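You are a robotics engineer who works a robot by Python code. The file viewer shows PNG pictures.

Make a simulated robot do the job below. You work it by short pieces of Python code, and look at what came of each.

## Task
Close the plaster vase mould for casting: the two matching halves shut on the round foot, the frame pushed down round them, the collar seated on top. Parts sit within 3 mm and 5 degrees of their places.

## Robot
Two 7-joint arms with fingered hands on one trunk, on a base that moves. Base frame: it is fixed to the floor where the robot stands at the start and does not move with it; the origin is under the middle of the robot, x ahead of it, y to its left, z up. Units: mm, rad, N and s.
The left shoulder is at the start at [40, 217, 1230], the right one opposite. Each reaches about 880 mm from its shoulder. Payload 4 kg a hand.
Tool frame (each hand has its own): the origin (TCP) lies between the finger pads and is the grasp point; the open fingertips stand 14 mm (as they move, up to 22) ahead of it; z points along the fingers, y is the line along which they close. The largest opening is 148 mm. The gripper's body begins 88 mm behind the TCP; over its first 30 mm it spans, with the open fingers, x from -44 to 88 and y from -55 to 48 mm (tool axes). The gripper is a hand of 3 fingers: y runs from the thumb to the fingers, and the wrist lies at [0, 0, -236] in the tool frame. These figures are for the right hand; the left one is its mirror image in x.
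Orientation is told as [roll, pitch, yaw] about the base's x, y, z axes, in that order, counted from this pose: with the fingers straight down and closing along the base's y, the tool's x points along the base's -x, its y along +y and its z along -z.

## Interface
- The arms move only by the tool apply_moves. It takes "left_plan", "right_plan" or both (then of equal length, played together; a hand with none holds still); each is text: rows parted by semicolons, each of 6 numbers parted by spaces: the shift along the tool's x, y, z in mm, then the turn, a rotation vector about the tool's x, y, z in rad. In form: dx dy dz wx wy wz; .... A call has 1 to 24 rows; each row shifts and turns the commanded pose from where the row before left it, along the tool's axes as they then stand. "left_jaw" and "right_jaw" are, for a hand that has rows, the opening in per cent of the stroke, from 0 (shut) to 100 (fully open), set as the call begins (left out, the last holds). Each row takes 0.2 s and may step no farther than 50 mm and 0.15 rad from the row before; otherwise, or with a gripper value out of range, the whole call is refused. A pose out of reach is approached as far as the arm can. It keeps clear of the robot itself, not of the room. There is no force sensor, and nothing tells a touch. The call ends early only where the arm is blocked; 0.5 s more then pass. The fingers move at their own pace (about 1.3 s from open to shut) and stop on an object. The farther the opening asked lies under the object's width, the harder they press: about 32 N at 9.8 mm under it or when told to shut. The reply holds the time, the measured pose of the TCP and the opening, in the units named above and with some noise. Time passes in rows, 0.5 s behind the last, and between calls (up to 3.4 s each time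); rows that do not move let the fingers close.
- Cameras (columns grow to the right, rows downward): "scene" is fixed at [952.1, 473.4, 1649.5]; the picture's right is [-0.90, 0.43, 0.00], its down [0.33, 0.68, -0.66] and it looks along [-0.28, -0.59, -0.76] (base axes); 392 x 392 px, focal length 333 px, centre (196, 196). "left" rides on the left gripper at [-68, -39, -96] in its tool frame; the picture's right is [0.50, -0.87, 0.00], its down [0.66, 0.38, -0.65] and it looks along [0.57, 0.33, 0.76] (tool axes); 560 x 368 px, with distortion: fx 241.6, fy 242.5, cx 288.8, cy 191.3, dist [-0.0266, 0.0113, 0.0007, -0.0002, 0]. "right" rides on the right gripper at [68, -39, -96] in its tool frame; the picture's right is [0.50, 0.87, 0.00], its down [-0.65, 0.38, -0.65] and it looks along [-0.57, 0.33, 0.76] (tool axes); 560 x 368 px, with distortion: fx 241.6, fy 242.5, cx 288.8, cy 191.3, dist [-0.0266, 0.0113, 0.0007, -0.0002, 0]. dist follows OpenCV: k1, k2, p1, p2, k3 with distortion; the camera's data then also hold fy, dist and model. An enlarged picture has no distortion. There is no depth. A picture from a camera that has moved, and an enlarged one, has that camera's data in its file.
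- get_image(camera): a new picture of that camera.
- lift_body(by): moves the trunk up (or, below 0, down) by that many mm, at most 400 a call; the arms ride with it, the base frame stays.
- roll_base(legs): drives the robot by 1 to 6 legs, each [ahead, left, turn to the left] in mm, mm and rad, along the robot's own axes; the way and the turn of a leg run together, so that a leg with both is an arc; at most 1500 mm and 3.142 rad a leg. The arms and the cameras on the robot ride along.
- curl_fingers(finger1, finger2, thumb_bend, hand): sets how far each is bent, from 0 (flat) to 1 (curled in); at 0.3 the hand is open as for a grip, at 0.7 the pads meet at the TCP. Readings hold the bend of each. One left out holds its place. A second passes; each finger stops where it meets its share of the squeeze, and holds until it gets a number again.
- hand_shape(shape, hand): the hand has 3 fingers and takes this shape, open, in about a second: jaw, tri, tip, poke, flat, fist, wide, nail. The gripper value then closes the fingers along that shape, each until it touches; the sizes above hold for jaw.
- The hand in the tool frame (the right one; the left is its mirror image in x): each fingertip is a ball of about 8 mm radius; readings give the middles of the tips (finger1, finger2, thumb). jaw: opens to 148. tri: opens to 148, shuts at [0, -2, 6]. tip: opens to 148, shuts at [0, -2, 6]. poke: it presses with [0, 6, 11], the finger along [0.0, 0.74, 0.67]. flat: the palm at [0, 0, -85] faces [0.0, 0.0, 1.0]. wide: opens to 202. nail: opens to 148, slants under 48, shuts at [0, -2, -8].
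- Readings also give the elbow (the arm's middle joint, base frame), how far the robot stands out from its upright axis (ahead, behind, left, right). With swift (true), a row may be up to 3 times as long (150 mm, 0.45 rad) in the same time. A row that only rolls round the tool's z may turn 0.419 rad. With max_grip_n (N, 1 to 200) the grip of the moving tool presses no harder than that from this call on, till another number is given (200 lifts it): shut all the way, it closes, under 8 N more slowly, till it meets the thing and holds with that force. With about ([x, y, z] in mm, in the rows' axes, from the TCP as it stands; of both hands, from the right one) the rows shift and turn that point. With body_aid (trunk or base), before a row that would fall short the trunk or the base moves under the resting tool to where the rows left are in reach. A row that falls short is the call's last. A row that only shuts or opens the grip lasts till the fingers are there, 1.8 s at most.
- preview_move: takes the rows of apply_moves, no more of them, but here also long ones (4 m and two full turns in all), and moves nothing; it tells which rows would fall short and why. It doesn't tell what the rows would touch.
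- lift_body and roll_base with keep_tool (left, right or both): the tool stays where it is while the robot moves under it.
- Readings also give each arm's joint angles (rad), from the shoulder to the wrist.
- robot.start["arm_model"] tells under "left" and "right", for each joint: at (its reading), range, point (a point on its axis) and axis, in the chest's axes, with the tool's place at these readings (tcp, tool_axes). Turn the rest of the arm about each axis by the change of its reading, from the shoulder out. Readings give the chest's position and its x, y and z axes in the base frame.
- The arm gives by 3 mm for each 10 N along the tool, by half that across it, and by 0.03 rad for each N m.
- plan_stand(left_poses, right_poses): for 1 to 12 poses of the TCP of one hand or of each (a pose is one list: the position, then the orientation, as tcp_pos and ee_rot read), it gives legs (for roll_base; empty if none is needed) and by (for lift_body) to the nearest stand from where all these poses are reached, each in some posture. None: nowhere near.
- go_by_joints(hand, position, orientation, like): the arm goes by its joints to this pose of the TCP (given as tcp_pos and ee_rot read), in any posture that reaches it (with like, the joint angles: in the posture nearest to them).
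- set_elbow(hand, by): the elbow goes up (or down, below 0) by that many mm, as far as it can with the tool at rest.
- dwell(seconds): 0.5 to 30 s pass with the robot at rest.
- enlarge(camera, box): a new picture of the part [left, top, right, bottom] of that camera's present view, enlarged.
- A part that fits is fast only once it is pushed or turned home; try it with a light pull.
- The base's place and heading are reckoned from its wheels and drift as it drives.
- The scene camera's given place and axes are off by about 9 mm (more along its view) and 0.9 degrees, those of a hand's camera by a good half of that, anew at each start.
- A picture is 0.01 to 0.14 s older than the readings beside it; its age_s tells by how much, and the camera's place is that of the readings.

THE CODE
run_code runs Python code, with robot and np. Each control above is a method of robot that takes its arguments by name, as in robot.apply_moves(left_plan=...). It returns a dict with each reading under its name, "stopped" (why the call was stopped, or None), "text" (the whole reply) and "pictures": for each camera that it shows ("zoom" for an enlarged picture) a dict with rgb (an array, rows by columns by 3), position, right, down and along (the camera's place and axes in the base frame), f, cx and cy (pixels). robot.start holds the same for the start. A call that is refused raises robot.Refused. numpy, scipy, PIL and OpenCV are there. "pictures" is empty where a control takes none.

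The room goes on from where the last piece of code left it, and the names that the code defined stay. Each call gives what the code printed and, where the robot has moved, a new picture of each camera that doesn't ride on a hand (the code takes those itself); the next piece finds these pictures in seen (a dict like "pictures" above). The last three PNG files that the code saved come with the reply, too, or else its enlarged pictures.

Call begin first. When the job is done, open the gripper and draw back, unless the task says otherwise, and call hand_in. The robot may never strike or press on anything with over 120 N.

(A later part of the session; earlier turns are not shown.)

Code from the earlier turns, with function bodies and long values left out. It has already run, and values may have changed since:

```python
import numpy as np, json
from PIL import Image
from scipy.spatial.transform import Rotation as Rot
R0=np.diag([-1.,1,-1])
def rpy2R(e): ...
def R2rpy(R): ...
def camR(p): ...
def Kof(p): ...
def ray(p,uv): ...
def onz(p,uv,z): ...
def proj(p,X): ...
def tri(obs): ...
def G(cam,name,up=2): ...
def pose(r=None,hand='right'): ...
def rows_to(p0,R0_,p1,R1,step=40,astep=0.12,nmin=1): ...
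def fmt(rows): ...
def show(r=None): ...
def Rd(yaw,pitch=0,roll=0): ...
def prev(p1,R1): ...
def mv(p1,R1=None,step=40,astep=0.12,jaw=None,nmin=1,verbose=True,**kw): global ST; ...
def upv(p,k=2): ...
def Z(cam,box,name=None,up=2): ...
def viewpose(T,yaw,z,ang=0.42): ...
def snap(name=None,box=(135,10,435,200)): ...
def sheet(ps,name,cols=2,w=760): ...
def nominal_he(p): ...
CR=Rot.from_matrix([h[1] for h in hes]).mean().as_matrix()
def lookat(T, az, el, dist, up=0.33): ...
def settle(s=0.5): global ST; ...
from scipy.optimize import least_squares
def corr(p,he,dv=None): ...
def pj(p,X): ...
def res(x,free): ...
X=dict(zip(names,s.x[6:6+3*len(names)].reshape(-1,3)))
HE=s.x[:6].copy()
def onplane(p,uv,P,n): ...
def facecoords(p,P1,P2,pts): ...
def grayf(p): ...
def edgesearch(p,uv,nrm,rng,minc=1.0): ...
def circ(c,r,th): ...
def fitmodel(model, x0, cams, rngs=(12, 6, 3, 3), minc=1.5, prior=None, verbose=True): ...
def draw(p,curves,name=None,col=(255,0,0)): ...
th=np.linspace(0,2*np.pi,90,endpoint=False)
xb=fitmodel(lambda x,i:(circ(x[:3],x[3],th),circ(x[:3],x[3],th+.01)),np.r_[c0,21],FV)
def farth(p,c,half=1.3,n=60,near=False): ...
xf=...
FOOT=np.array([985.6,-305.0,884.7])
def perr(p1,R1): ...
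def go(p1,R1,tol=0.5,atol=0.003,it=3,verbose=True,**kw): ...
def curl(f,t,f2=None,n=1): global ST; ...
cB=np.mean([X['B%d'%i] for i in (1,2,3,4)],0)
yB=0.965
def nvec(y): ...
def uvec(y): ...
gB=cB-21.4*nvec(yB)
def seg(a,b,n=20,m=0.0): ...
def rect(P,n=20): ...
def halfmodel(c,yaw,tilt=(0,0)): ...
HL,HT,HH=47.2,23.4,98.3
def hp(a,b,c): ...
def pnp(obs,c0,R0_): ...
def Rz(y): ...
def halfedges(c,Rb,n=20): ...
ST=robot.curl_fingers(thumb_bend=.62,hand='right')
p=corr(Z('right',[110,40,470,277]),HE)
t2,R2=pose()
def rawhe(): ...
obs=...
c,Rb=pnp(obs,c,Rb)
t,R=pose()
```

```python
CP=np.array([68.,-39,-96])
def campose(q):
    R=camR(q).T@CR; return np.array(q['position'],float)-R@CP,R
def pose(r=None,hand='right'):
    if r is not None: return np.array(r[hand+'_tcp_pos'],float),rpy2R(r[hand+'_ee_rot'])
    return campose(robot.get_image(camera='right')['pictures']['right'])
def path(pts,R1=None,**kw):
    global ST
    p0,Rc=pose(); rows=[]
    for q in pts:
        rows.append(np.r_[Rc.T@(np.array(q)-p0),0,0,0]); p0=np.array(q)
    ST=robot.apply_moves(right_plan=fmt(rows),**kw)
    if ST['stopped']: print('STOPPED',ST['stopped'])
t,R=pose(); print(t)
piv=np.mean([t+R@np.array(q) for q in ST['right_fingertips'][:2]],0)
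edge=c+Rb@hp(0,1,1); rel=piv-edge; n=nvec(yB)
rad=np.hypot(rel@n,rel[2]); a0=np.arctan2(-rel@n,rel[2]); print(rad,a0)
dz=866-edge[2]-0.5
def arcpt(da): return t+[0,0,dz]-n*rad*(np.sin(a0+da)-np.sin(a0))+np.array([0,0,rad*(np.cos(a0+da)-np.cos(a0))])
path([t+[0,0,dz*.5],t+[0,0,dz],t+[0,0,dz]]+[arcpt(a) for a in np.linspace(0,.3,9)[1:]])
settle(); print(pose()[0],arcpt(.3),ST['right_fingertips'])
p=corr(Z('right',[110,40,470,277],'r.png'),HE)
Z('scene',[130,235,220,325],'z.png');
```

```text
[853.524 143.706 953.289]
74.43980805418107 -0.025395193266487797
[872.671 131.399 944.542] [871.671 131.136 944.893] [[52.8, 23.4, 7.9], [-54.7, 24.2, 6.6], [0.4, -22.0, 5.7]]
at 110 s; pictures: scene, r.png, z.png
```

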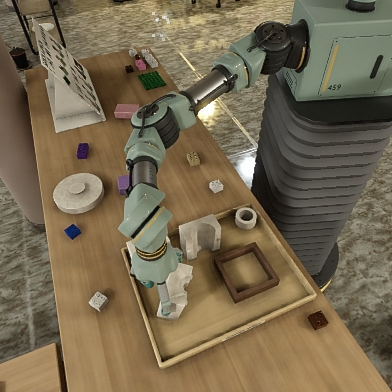

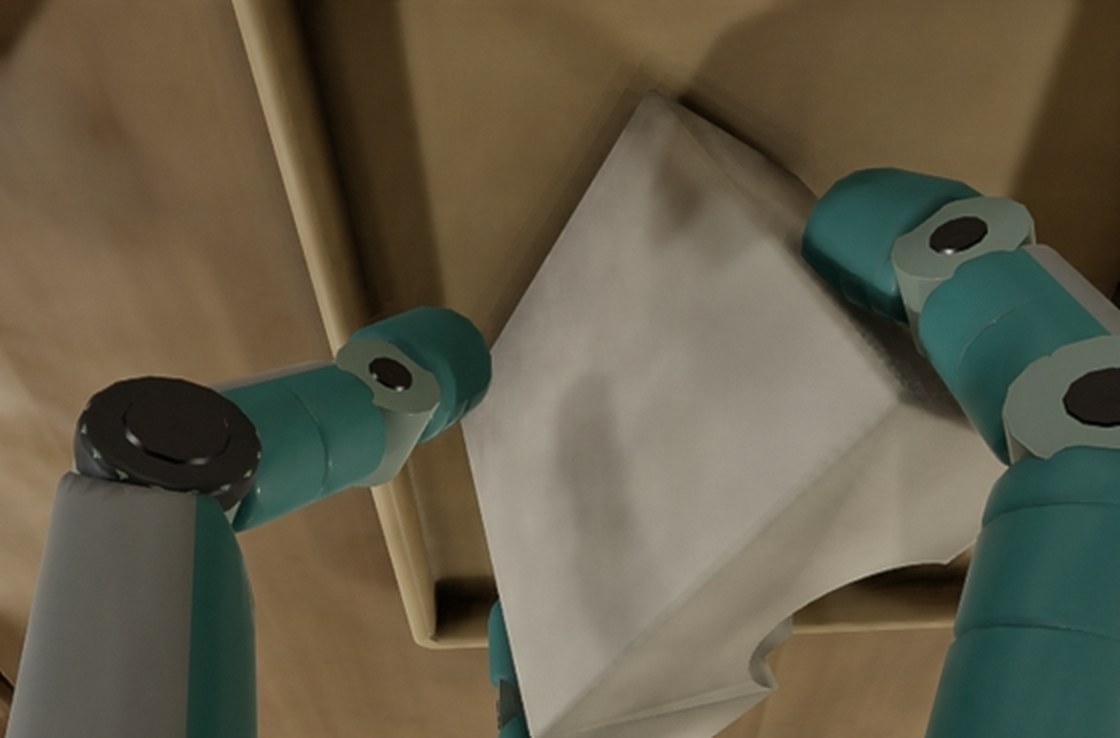

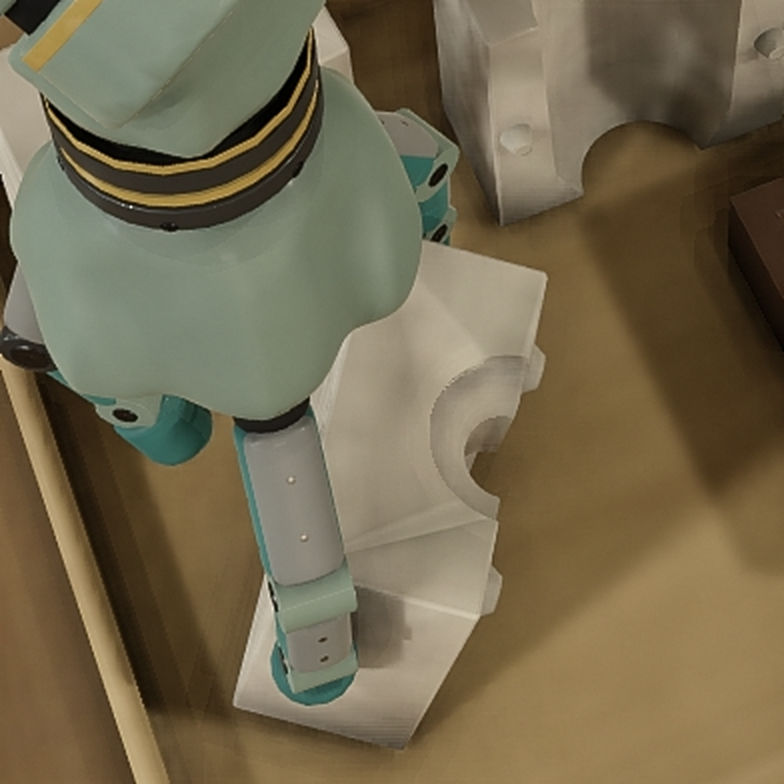

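```python
path([arcpt(a) for a in np.linspace(.3,.54,9)[1:]])
settle(); print(pose()[0],arcpt(.54),ST['right_fingertips'])
p=corr(Z('right',[110,60,470,297],'r.png'),HE)
Z('scene',[130,235,220,325],'z.png');
```

```text
[884.844 121.437 938.734] [885.196 121.767 938.042] [[52.8, 23.4, 7.9], [-54.6, 23.8, 7.1], [0.4, -22.0, 5.7]]
at 112 s; pictures: scene, r.png, z.png
```

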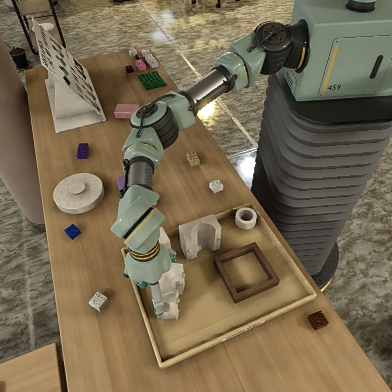

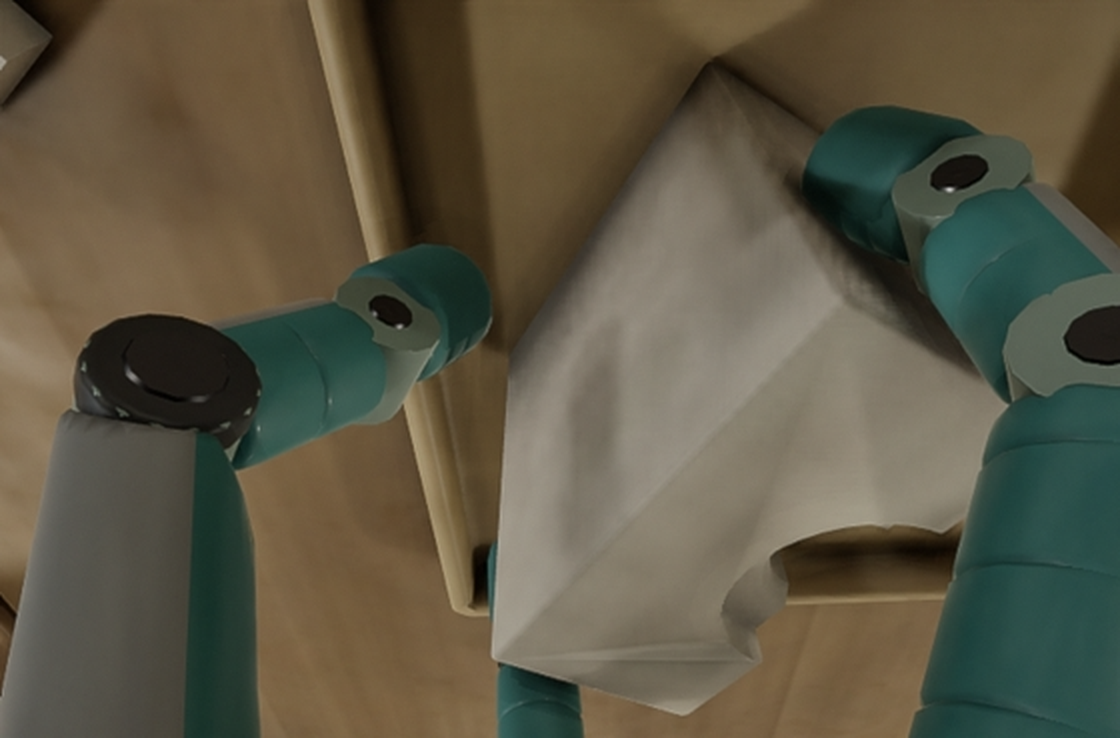

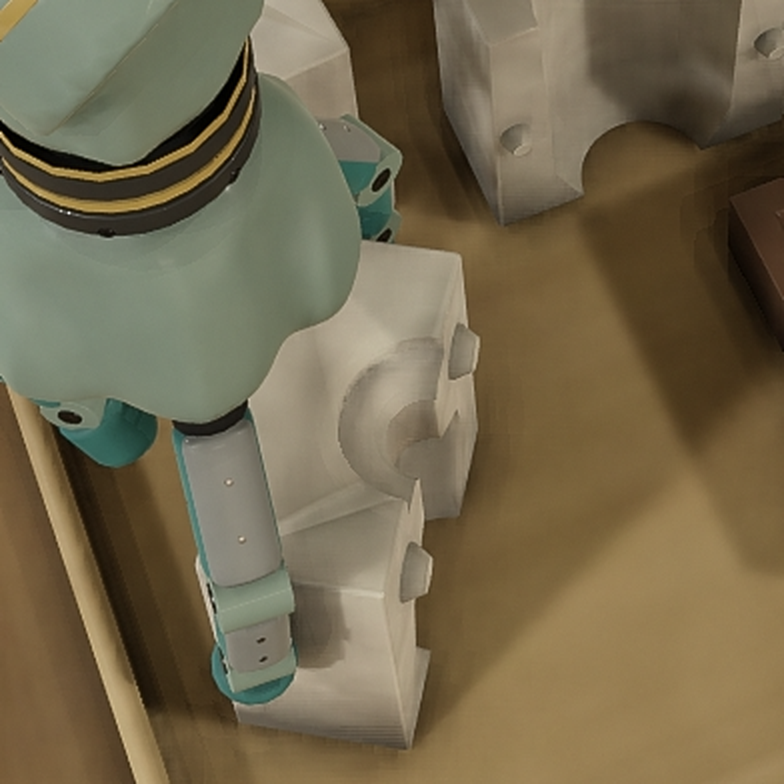

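```python
ST=robot.curl_fingers(finger1=.40,finger2=.40,hand='right'); settle(); print(ST['right_fingertips'])
ST=robot.curl_fingers(finger1=.33,finger2=.33,hand='right'); settle(); print(ST['right_fingertips'])
go(gB+[0,0,50],Rd(yB),step=12,tol=1,atol=.006,it=1)
p=corr(Z('right',[110,0,470,237]),HE)
def Rhalf(x): return Rz(x[3])@Rot.from_rotvec([x[4],x[5],0]).as_matrix() if len(x)>4 else Rz(x[3])
def edges_of(c,Rb,E,n=16,m=.08):
    P=np.vstack([seg(c+Rb@a,c+Rb@b,n,m) for a,b in E]); T=np.vstack([np.tile(Rb@(b-a)/np.linalg.norm(b-a),(n,1)) for a,b in E])
    return P,P+T*.5
E_top=[(hp(-1,-1,0),hp(-1,1,0)),(hp(1,-1,0),hp(1,1,0)),(hp(-1,1,0),hp(-.52,1,0)),(hp(.52,1,0),hp(1,1,0))]
E_sil=[(hp(-1,-1,1),hp(1,-1,1)),(hp(-1,-1,1),hp(-1,1,1)),(hp(-1,1,0),hp(-1,1,1)),(hp(1,-1,0),hp(1,-1,1))]
E=E_top+E_sil
x=fitmodel(lambda x,i:edges_of(np.r_[x[:2],964.5],Rz(x[2]),E),[cB[0]-2,cB[1]+1,yB],[p],rngs=(25,12,6,3))
cB2=np.r_[x[:2],964.5]; yB2=x[2]
draw(p,halfedges(cB2,Rz(yB2)),'r.png');
```

```text
[[54.9, 31.3, 6.7], [-55.6, 31.9, 6.2], [-0.1, -23.0, 6.2]]
[[65.4, 38.0, 6.4], [-65.9, 37.6, 5.8], [-0.1, -23.0, 6.2]]
t 118.0 pos [869.7, 131.8, 996.0] rot [0.0, -0.007, 0.963] w 74.9 q [1.29, 1.059, -1.084, 1.197, -2.538, 2.149, 1.166] el [765.8, -130.4, 1191.0] stop None
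   err [-0.048 -0.446 -0.433] [ 0.003 -0.004 -0.002]
fit [854.243 142.373   0.977] n 99 med 0.55
at 118 s; pictures: scene, r.png
```

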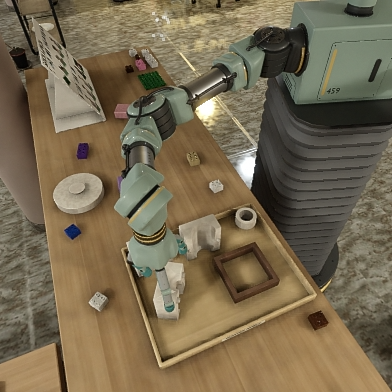

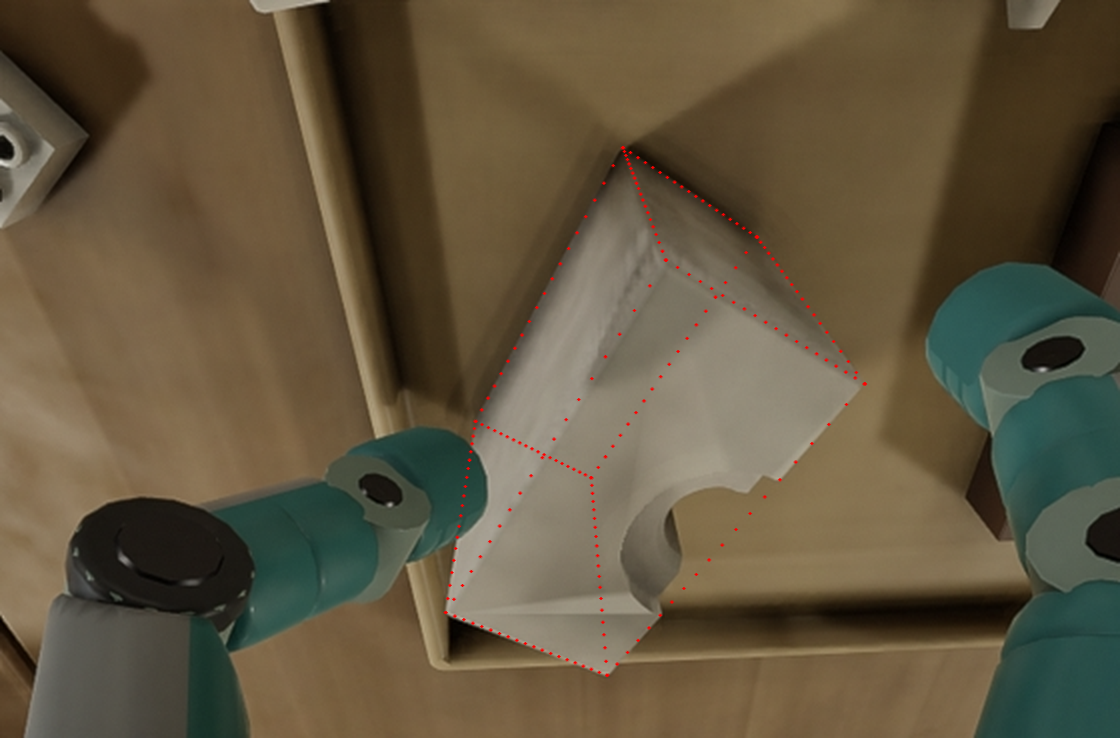

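```python
gB=cB2-22.4*nvec(yB2); gB[2]=944
go(gB,Rd(yB2),step=15,tol=.6,atol=.005,it=2)
curl(.385,.695)
ST=robot.curl_fingers(finger1=.42,finger2=.42,hand='right'); settle(); print(ST['right_bend'],ST['right_fingertips'])
ST=robot.curl_fingers(finger1=.5,finger2=.5,hand='right'); settle(); print(ST['right_bend'],ST['right_fingertips'])
def held(c,Rb,name='r.png',box=(110,60,470,297),rngs=(20,10,5,3)):
    q=Z('right',box); p=corr(q,HE); t,R=campose(q)
    x=fitmodel(lambda x,i:edges_of(x[:3],Rb@Rot.from_rotvec(x[3:]).as_matrix(),E+[(hp(-1,-1,0),hp(1,-1,0))]),np.r_[c,0,0,0],[p],rngs=rngs,prior=lambda x:np.r_[(x[:3]-c)/5,x[3:]/.05],verbose=False)
    c=x[:3];Rb=Rb@Rot.from_rotvec(x[3:]).as_matrix()
    print('half c',c,'rpy',Rot.from_matrix(Rb).as_euler('xyz'),'in tool',R.T@(c-t),Rot.from_matrix((R@R0).T@Rb).as_euler('xyz'))
    draw(p,halfedges(c,Rb),name); return c,Rb,R.T@(c-t),R.T@Rb
c,Rb,ct,Rt=held(cB2,Rz(yB2))
```

```text
t 122.1 pos [874.7, 130.7, 943.8] rot [0.001, 0.001, 0.977] w 74.9 q [1.175, 1.035, -1.033, 1.152, -2.513, 2.039, 1.178] el [759.4, -129.3, 1166.2] stop None
   err [-0.085  1.964  0.816] [-0.001  0.003  0.002]
bend [0.38, 0.38, 0.69] tips [[58.4, 34.1, 6.2], [-58.0, 33.3, 5.8], [0.1, -9.6, 5.0]] stop None
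[0.42, 0.41, 0.7] [[52.7, 29.1, 6.3], [-53.3, 30.3, 5.7], [-0.1, -10.2, 7.6]]
[0.42, 0.42, 0.69] [[53.4, 27.4, 5.8], [-54.6, 27.7, 5.5], [0.6, -10.1, 5.5]]
half c [858.379 142.104 964.183] rpy [-0.001  0.005  0.999] in tool [ -0.738  18.961 -21.324] [-0.003  0.003  0.028]
at 127 s; pictures: scene, r.png
```

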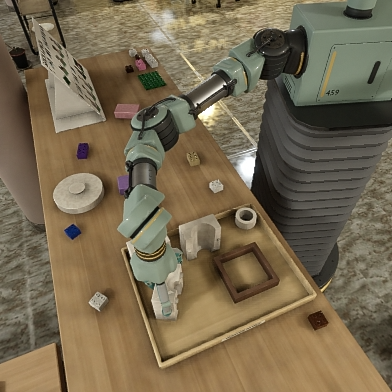

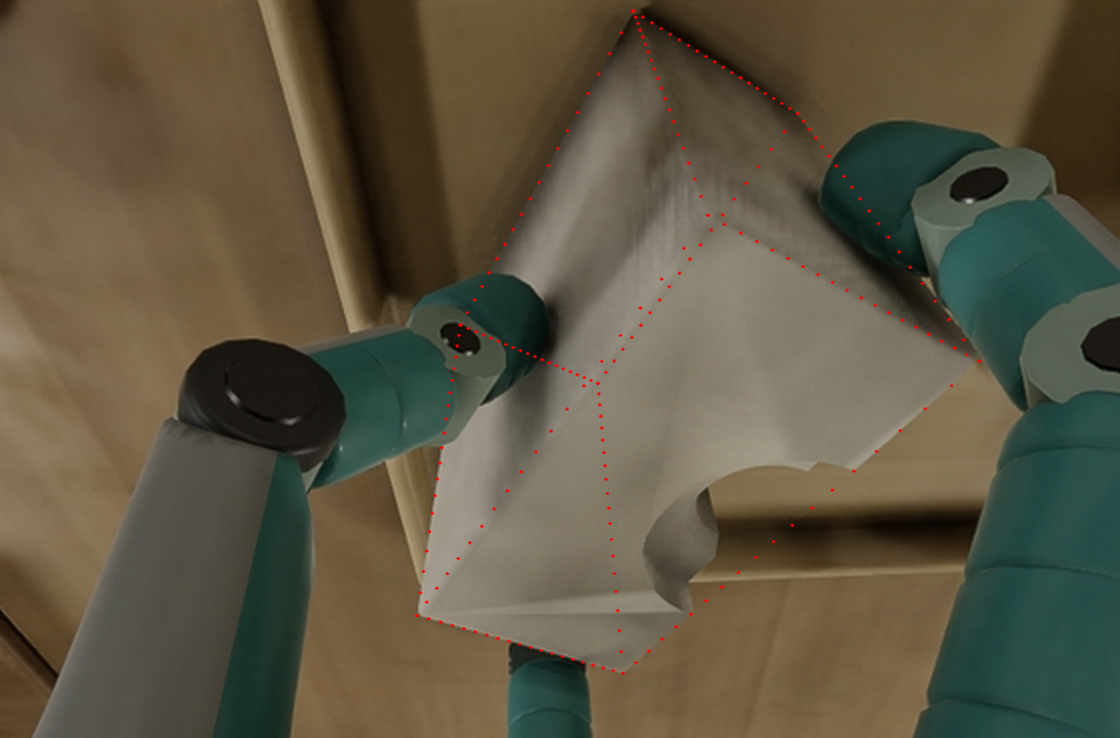

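```python
def heldnow(ct,Rt,**kw):
    t,R=pose(); return held(t+R@ct,R@Rt,**kw)
t,R=pose()
mv(t+[0,0,15],R,step=4); settle(1.0); print(pose()[0]-t,ST['right_fingertips'])
c,Rb,ct,Rt=heldnow(ct,Rt)
```

```text
t 128.7 pos [873.0, 129.2, 959.7] rot [0.0, 0.003, 0.969] w 49.8 q [1.213, 1.044, -1.051, 1.166, -2.522, 2.08, 1.173] el [760.2, -129.6, 1173.5] stop None
[-0.124 -0.766 16.864] [[53.4, 27.4, 5.8], [-54.6, 27.7, 5.5], [0.6, -10.1, 5.5]]
half c [857.994 141.542 980.789] rpy [-0.007  0.008  1.   ] in tool [ -0.697  19.291 -21.069] [-0.009  0.004  0.03 ]
at 130 s; pictures: scene, r.png
```

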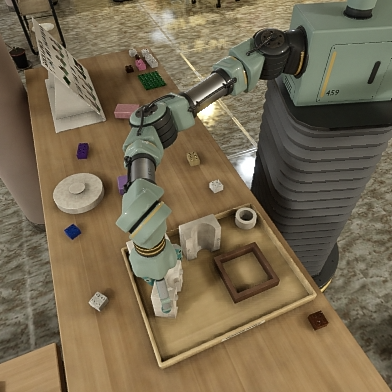

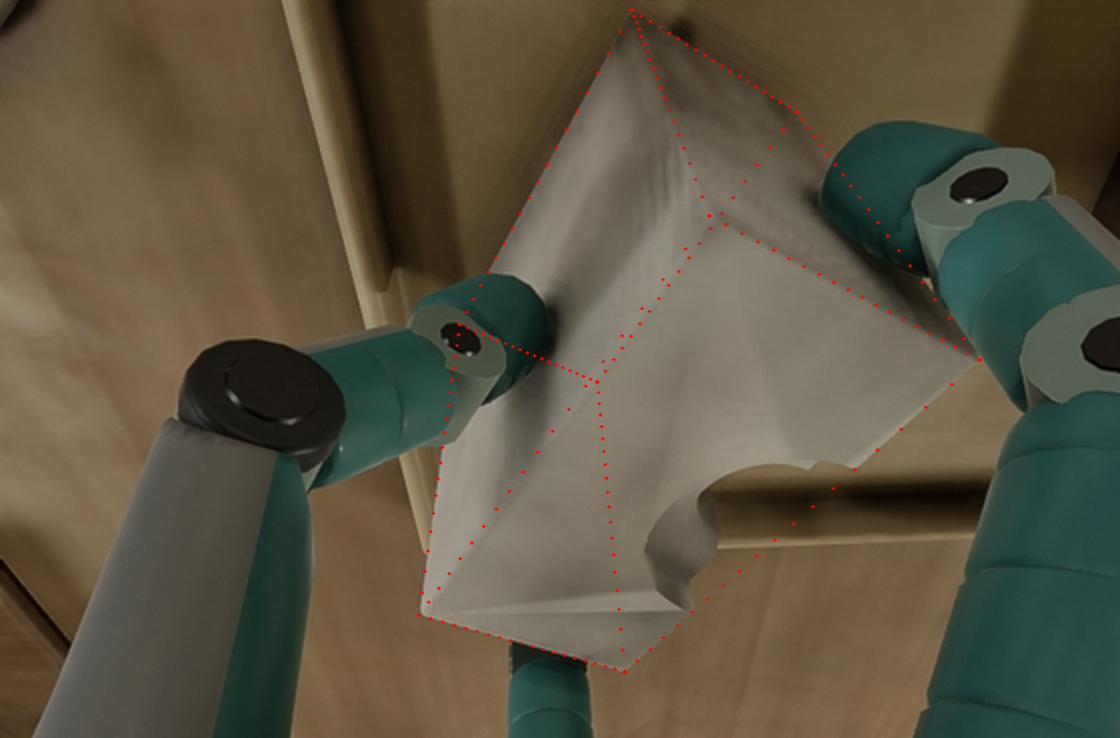

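```python
def tool_for(c,Rb,ct,Rt):
    R=Rb@Rt.T; return c-R@ct,R
def halfplace(yaw,d,h): return FOOT-(HT+d)*nvec(yaw)+[0,0,HH+h],Rz(yaw)
t,R=pose()
mv([t[0],t[1],1070],R,step=15)
YB=0.0
p1,R1=tool_for(*halfplace(YB,22,105),ct,Rt); print(p1,R2rpy(R1)); prev(p1,R1)
mv(p1,R1,step=22,astep=.06); settle()
p1,R1=tool_for(*halfplace(YB,22,25),ct,Rt)
mv(p1,R1,step=12); settle()
c,Rb,ct,Rt=heldnow(ct,Rt)
Z('scene',[35,120,125,220],'z.png');
```

```text
t 131.8 pos [875.1, 128.8, 1068.5] rot [-0.001, 0.003, 0.968] w 49.7 q [1.555, 1.059, -1.272, 1.143, -2.543, 2.302, 1.042] el [764.2, -123.5, 1242.5] stop None
[ 984.401 -369.473 1066.757] [ 0.009 -0.003 -0.03 ]
every row is in reach
right fingertips at the last pose, as now bent (base frame): [[933.0, -340.0, 1060.0], [1040.0, -342.0, 1060.0], [985.0, -379.0, 1060.0]]
t 137.1 pos [986.6, -369.4, 1065.6] rot [0.012, 0.0, -0.029] w 49.4 q [1.403, 1.906, -1.21, 0.96, -2.405, 2.196, 1.1] el [710.9, -419.4, 1253.5] stop None
t 139.5 pos [984.3, -368.5, 987.6] rot [0.012, -0.002, -0.036] w 49.4 q [1.662, 1.927, -1.573, 1.014, -2.279, 1.976, 1.26] el [703.9, -428.2, 1213.4] stop None
half c [ 985.084 -348.767 1008.317] rpy [-0.001  0.005 -0.003] in tool [ -0.951  19.904 -20.761] [-0.012  0.006  0.03 ]
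at 140 s; pictures: scene, r.png, z.png
```

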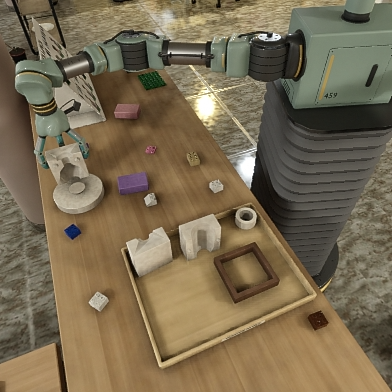

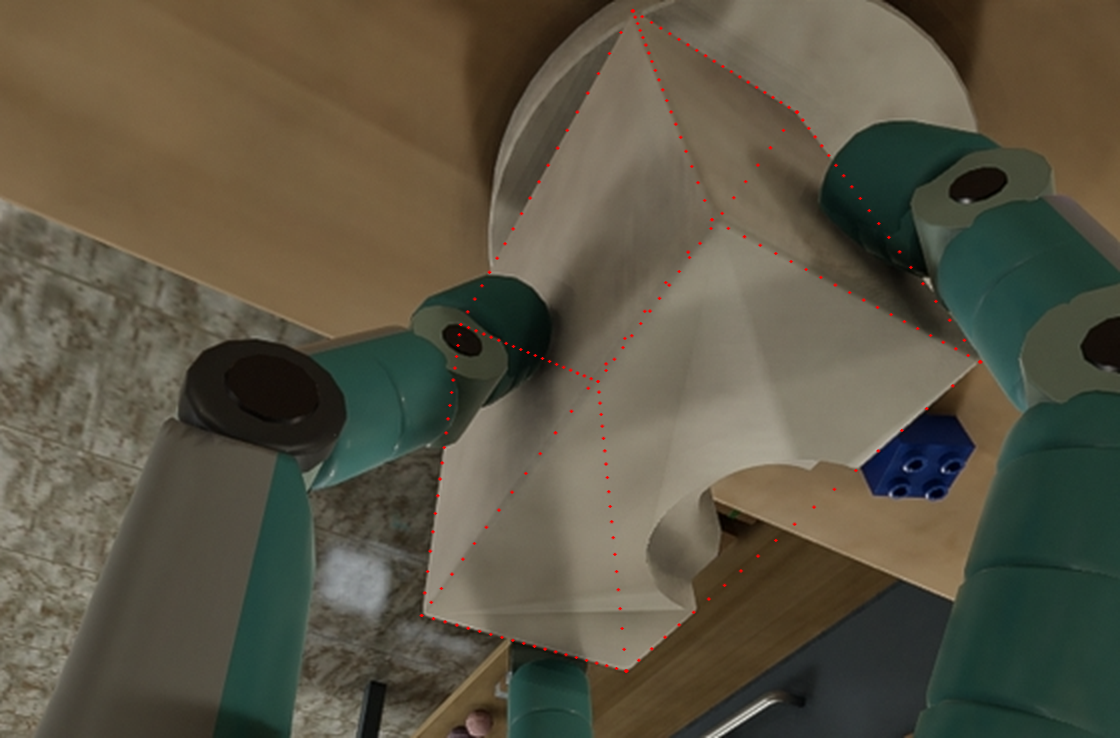

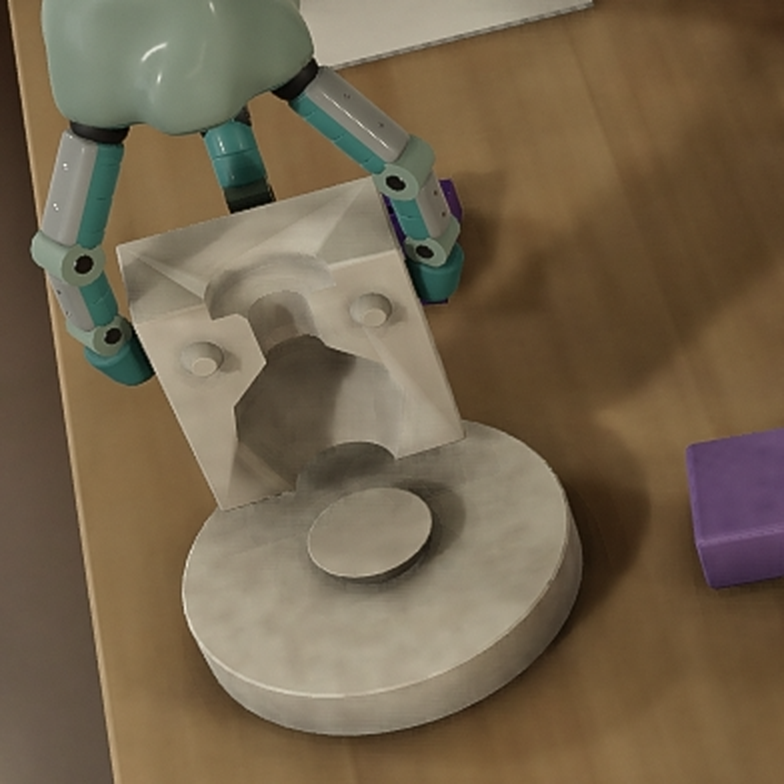

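```python
sp=dict(A1=(93,353),A2=(290,265),A3=(336,340),A4=(133,433),C1=(387,257),C2=(579,191),C3=(622,263),C4=(425,335),F1=(812,347),F2=(949,560),F3=(703,663),F4=(582,436))
zs=Z('scene',[110,190,320,380],None,3)
zf=Z('scene',[35,120,125,220])
def f(x): 
    q=corr(zs,x); return np.r_[np.concatenate([pj(q,X[n])[0]-uv for n,uv in sp.items()]),pj(corr(zf,x),xb[:3])[0]-[370,533]]
s=least_squares(f,np.zeros(6),loss='soft_l1',x_scale='jac'); print(s.x,s.fun.round(1))
zt=Z('scene',[205,235,285,310]); za=Z('scene',[120,205,230,285])
cF=np.mean([X['F%d'%i] for i in (1,2,3,4)],0); yF=np.mean([np.arctan2(*(X['F4']-X['F1'])[1::-1]),np.arctan2(*(X['F3']-X['F2'])[1::-1])]); print(cF,yF)
cA=np.mean([X['A%d'%i] for i in (1,2,3,4)],0); yA=np.pi+0.066
FO,FI,FH=60.4,50.6,26.3
def fp(a,b,c,r=FO): return np.array([a*r,b*r,-c*FH])
EF=[(fp(-1,-1,0),fp(1,-1,0)),(fp(-1,1,1),fp(1,1,1)),(fp(-1,-1,0),fp(-1,1,0)),(fp(-1,1,0,FI),fp(1,1,0,FI))]
EA=[(hp(-1,-1,0),hp(-1,1,0)),(hp(1,-1,0),hp(1,1,0)),(hp(-1,1,0),hp(-.52,1,0)),(hp(.52,1,0),hp(1,1,0)),(hp(1,-1,0),hp(1,-1,1)),(hp(-1,-1,1),hp(1,-1,1))]
tf=farth(zf,FOOT,1.5,near=True)
def mdl(x,i):
    if i==0: return edges_of(cF,Rz(yF),EF)
    if i==1: return edges_of(cA,Rz(yA),EA)
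    return np.vstack([circ(xb[:3],xb[3],th),circ([*FOOT[:2],861],75,tf)]),np.vstack([circ(xb[:3],xb[3],th+.01),circ([*FOOT[:2],861],75,tf+.01)])
SE=fitmodel(mdl,s.x,lambda x:[corr(q,x) for q in (zt,za,zf)],rngs=(8,5,3))
ims=[draw(corr(q,SE),[mdl(0,i)[0]]+(halfedges(c,Rb) if i==2 else [])) for i,q in enumerate((zt,za,zf))]
sheet(ims[:2],'s.png'); Image.fromarray(ims[2]).save('z.png')
```

```text
[26.513  6.915  3.27  -0.006  0.027 -0.003] [ 0.6 -2.1  1.5 -0.7 -0.4  0.3 -0.2  0.  -0.2  1.8 -2.2 -0.5 -1.3  0.   0.7  0.1 -0.7 -0.5  0.6 -0.7  0.7  4.2 -0.3  1.6  0.2 -0.1]
[657.895 157.168 892.356] -0.026232152432513825
fit [28.321 10.593  4.872 -0.008  0.029 -0.004] n 300 med 0.23
at 140 s; pictures: s.png, z.png
```

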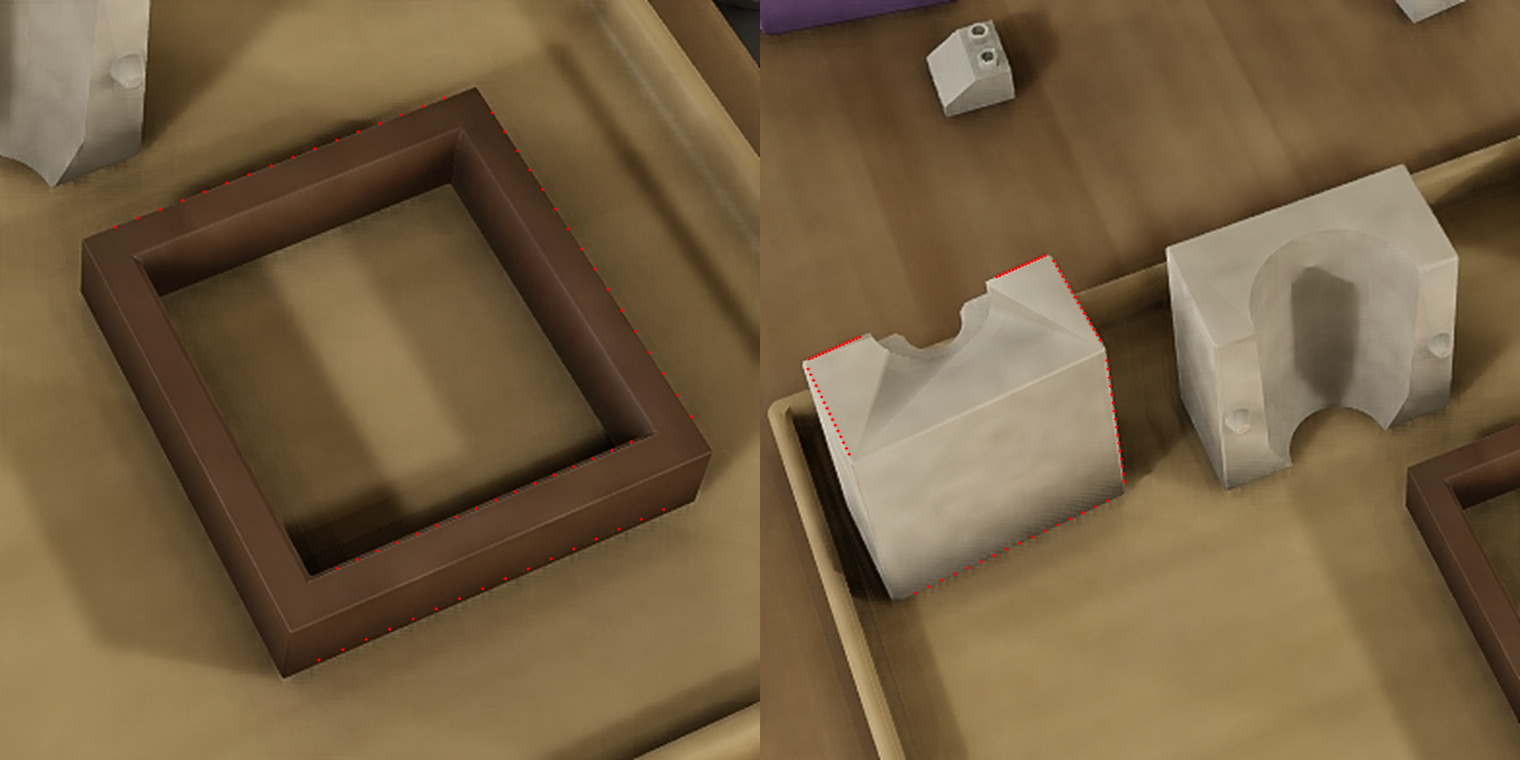

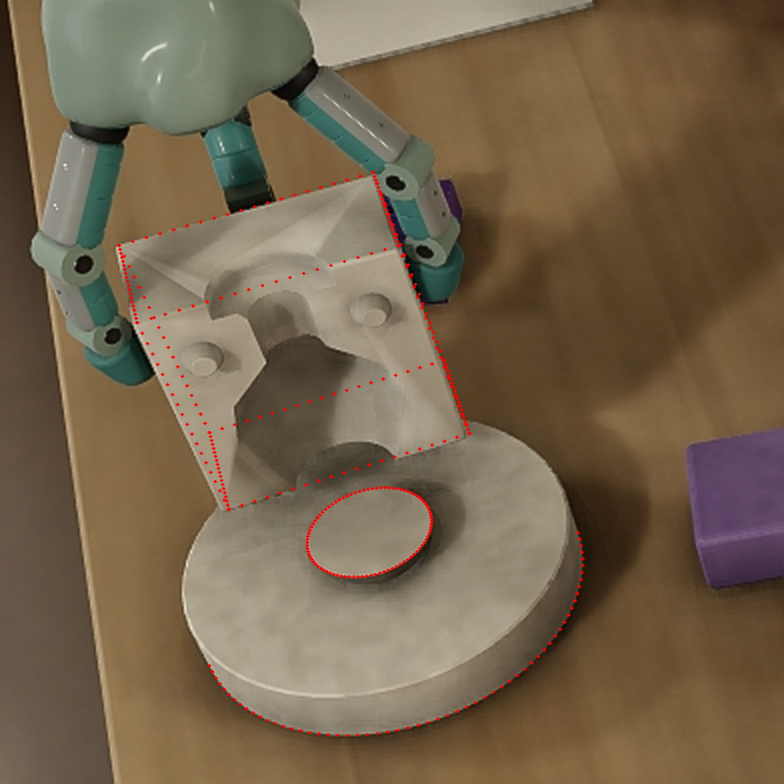

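```python
def rel(c,Rb,yaw):
    b=c+Rb@hp(0,1,1)-FOOT
    zs_=[(c+Rb@hp(a,bb,1))[2]-FOOT[2] for a in(-1,1) for bb in(-1,1)]
    print('   d %.1f  side %.1f  h'%(-b@nvec(yaw),b@uvec(yaw)),np.round(zs_,1))
def sceneov(curves,name='z.png',box=(35,130,125,220)):
    q=corr(Z('scene',box),SE); draw(q,curves,name); return q
mv(*tool_for(*halfplace(YB,22,4),ct,Rt),step=6); settle()
c,Rb,ct,Rt=heldnow(ct,Rt); rel(c,Rb,YB)
mv(*tool_for(*halfplace(YB,12,1.5),ct,Rt),step=3); settle()
c,Rb,ct,Rt=heldnow(ct,Rt); rel(c,Rb,YB)
sceneov([circ(xb[:3],xb[3],th)]);
```

```text
t 141.4 pos [984.5, -370.2, 964.9] rot [0.011, -0.008, -0.03] w 49.4 q [1.719, 1.932, -1.672, 1.011, -2.238, 1.897, 1.288] el [702.7, -427.4, 1207.4] stop None
half c [ 987.793 -349.873  987.062] rpy [-0.001 -0.003  0.005] in tool [ -0.968  19.857 -20.751] [-0.009  0.006  0.03 ]
   d 21.5  side 2.3  h [3.9 3.9 4.2 4.2]
t 143.1 pos [981.7, -360.9, 963.4] rot [0.006, -0.004, -0.035] w 49.6 q [1.719, 1.936, -1.676, 1.045, -2.238, 1.899, 1.328] el [705.0, -427.2, 1204.1] stop None
half c [ 983.872 -342.704  985.392] rpy [-0.     0.009 -0.003] in tool [ -1.087  19.828 -20.959] [-0.009  0.011  0.032]
   d 14.3  side -2.5  h [2.8 2.8 2.  2. ]
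at 144 s; pictures: scene, r.png, z.png
```

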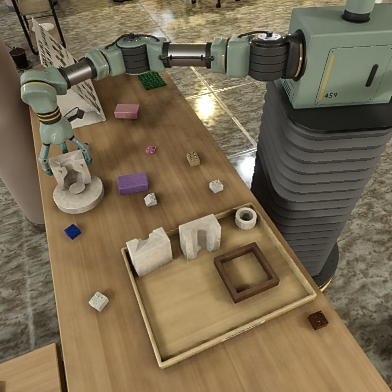

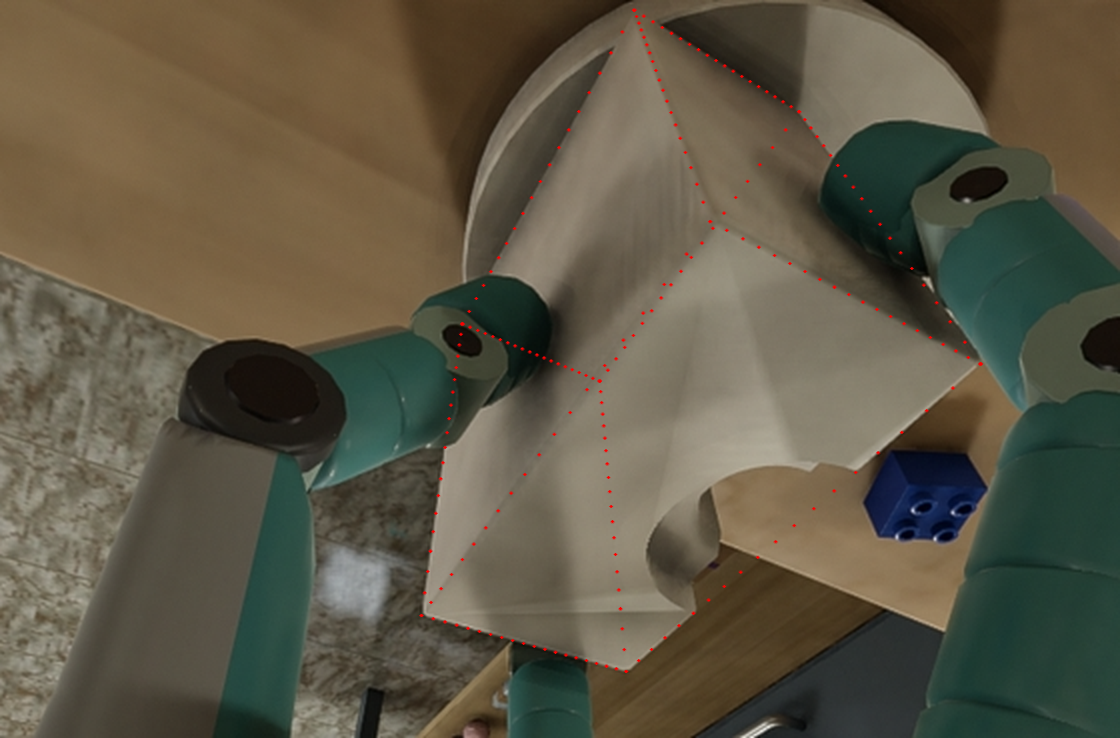

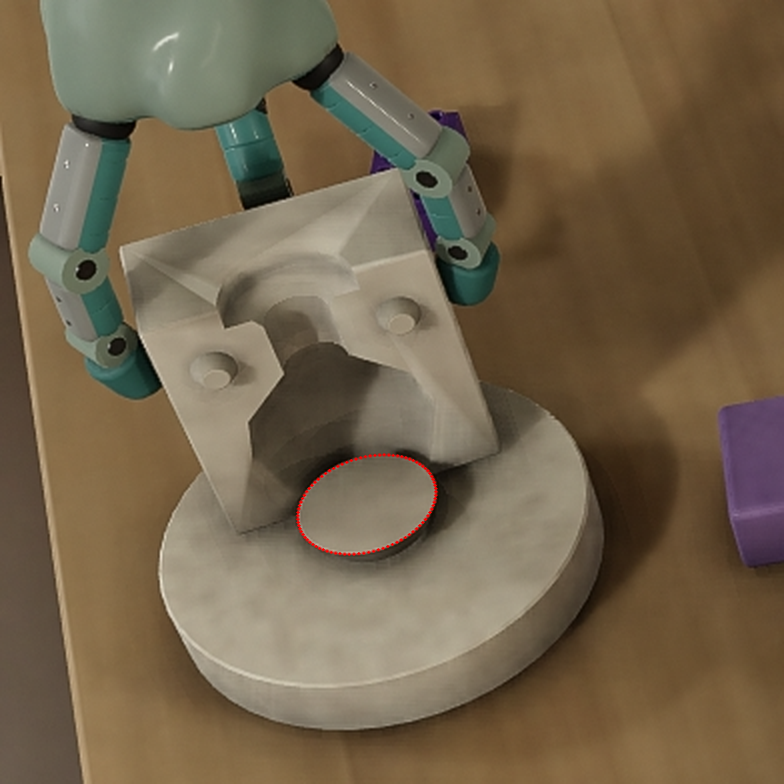

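```python
ES_B=[(hp(-1,-1,0),hp(1,-1,0)),(hp(1,-1,0),hp(1,1,0)),(hp(1,1,.35),hp(1,1,1)),(hp(-1,1,.35),hp(-1,1,1)),(hp(1,1,1),hp(.6,1,1)),(hp(-1,1,1),hp(-.6,1,1))]
def rimangles(yaw,a0,a1,n=30): return yaw+np.radians(np.linspace(a0,a1,n))
def joint(ct,Rt,yaw,ES,rims,rngs=(14,8,4,3),sbox=(35,130,125,220),name=('r.png','z.png'),EH=None):
    q=Z('right',(110,40,470,277)); t,R=campose(q); c0=t+R@ct; Rb0=R@Rt
    qs=corr(Z('scene',sbox),SE); ta=np.concatenate([rimangles(yaw,*r) for r in rims])
    EH=EH or E+[(hp(-1,-1,0),hp(1,-1,0))]
    def mdl(x,i):
        Rb=Rb0@Rot.from_rotvec(x[3:6]).as_matrix()
        if i==0:
            a,b=edges_of(x[:3],Rb,EH); return np.vstack([a,circ(xf[:3],xf[3],ta)]),np.vstack([b,circ(xf[:3],xf[3],ta+.01)])
        return edges_of(x[:3],Rb,ES)
    cams=lambda x:[corr(q,HE,x[6:]),qs]
    grayf(q);grayf(qs)
    x=fitmodel(mdl,np.r_[c0,np.zeros(9)],cams,rngs=rngs,prior=lambda x:np.r_[(x[:3]-c0)/5,x[3:6]/.03,x[6:9]/.6,x[9:]/.0008],verbose=False)
    c=x[:3];Rb=Rb0@Rot.from_rotvec(x[3:6]).as_matrix()
    print('half',c,Rot.from_matrix(Rb).as_euler('xyz'),'cam corr',x[6:]); rel(c,Rb,yaw)
    for i in(0,1): draw(cams(x)[i],[mdl(x,i)[0]]+([circ(xb[:3],xb[3],th)] if i else []),name[i])
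    return c,Rb
c,Rb=joint(ct,Rt,YB,ES_B,[(-150,-75),(130,175)])
```

```text
half [ 983.664 -344.324  984.024] [-0.     0.009 -0.005] cam corr [-0.207 -1.633 -1.271 -0.     0.    -0.   ]
   d 16.0  side -2.7  h [1.4 1.4 0.6 0.6]
at 144 s; pictures: r.png, z.png
```

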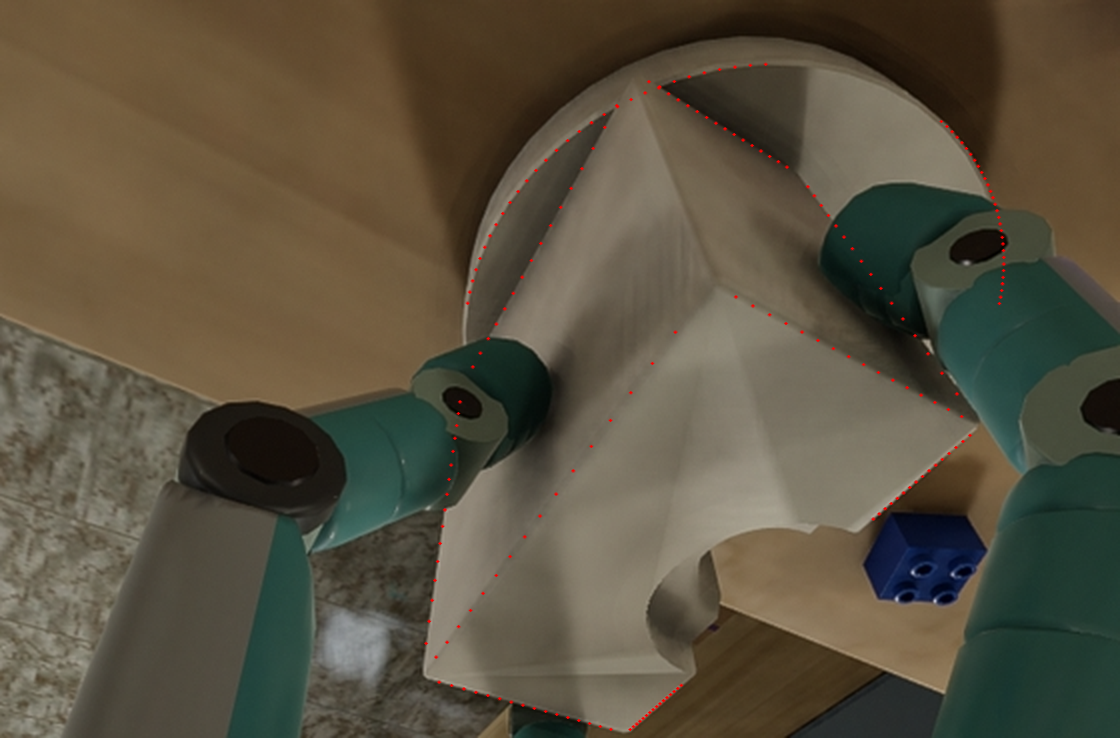

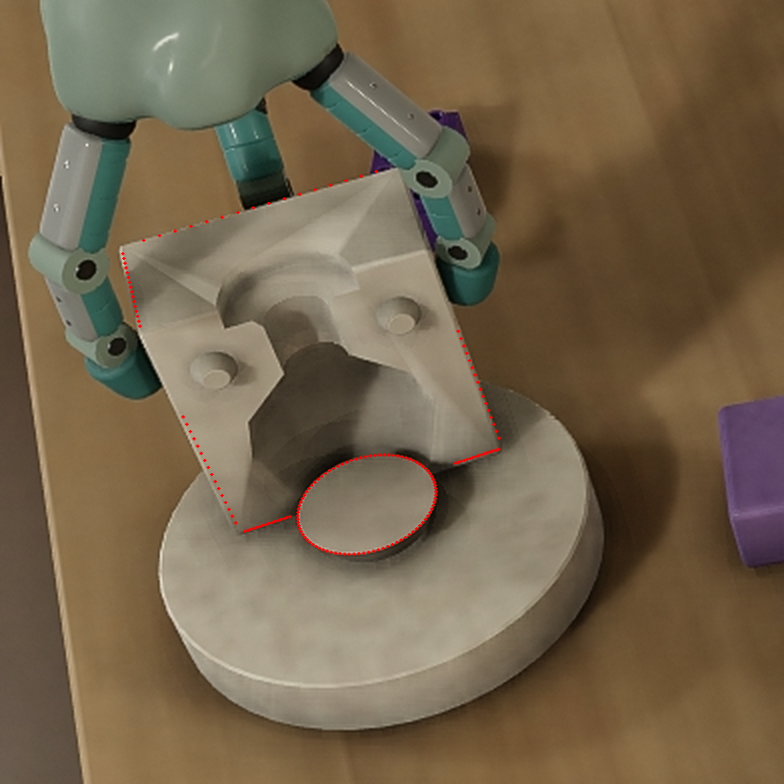

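```python
def nudge(d,w=(0,0,0),step=3,about=None,**kw):
    global ST
    t,R=pose(); d=np.array(d,float); w=np.array(w,float)
    R1=Rot.from_rotvec(w).as_matrix()@R
    if about is not None: d=d+(Rot.from_rotvec(w).as_matrix()-np.eye(3))@(t-about)
    rows=rows_to(t,R,t+d,R1,step,.02)
    ST=robot.apply_moves(right_plan=fmt(rows),**kw)
    if ST['stopped']: print('STOPPED',ST['stopped'])
    settle(); t2,R2=pose(); print('moved',t2-t,'asked',d,'rot',Rot.from_matrix(R2@R.T).as_rotvec())
nudge([2.5,7,0])
c,Rb=joint(ct,Rt,YB,ES_B,[(-150,-75),(130,165)])
```

```text
moved [1.118 7.579 0.211] asked [2.5 7.  0. ] rot [0.001 0.    0.002]
half [ 984.887 -336.104  984.017] [-0.001  0.009 -0.002] cam corr [-0.032 -1.032 -1.516 -0.     0.    -0.   ]
   d 7.8  side -1.6  h [1.5 1.4 0.6 0.6]
at 145 s; pictures: scene, r.png, z.png
```

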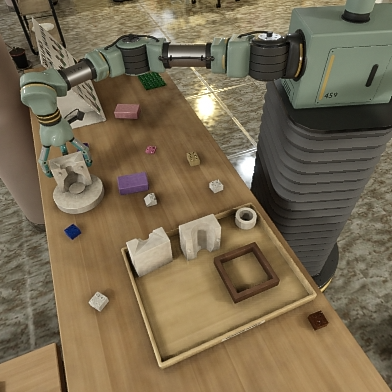

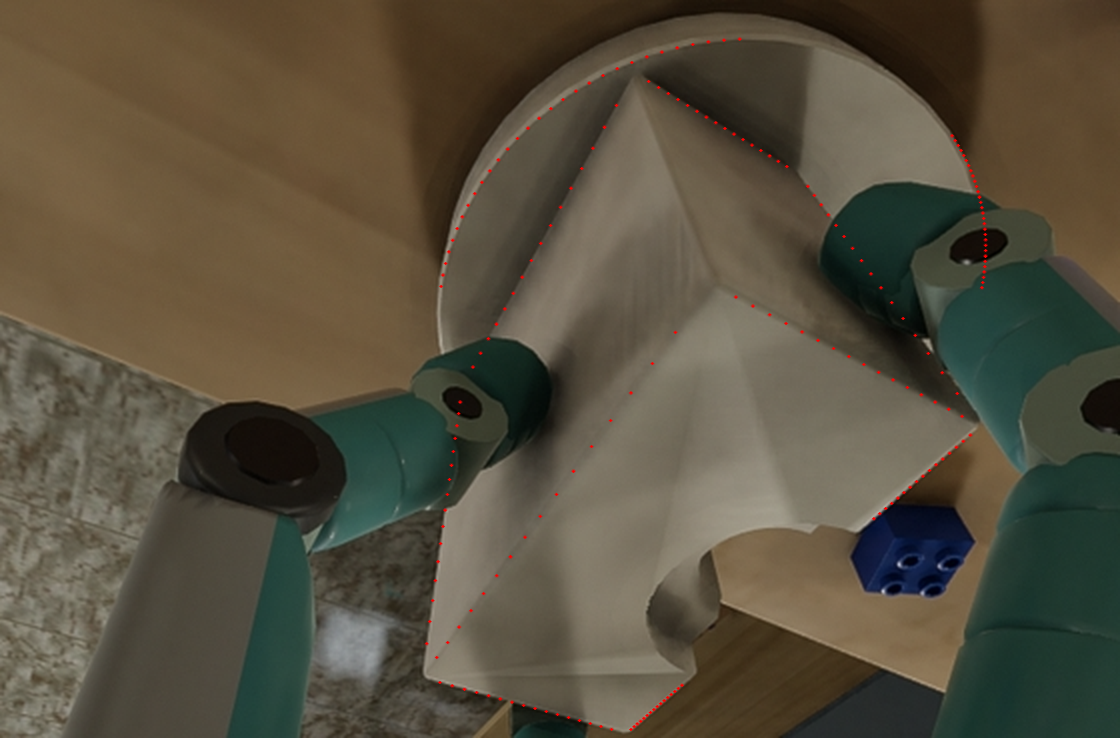

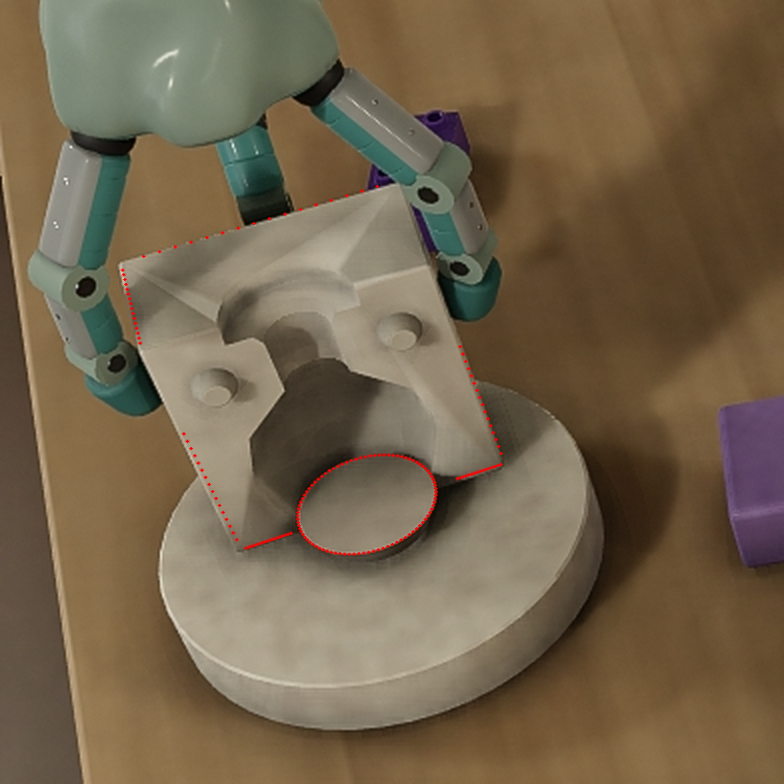

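```python
nudge([1.3,2,0],w=(0,-0.006,0))
c,Rb=joint(ct,Rt,YB,ES_B,[(-150,-75),(130,160)])
b=c+Rb@hp(0,1,1)-FOOT
nudge([-b[0],-b[1]-1.2,0],step=1.5)
c,Rb=joint(ct,Rt,YB,ES_B,[(-150,-75),(130,160)])
```

```text
moved [ 2.418  1.356 -0.74 ] asked [1.3 2.  0. ] rot [ 0.004 -0.006  0.001]
half [ 986.93  -336.232  983.159] [0.035 0.007 0.003] cam corr [-0.235 -5.362 -3.896  0.034  0.    -0.   ]
   d 4.4  side 0.5  h [-0.3  1.4 -0.9  0.7]
moved [-1.764  3.32   0.695] asked [-0.535  3.225  0.   ] rot [-0.001 -0.001  0.   ]
half [ 986.414 -330.205  984.97 ] [-0.003  0.006  0.005] cam corr [ 0.952  0.075 -0.648  0.    -0.    -0.   ]
   d 2.1  side 0.1  h [2.3 2.2 1.8 1.6]
at 147 s; pictures: scene, r.png, z.png
```

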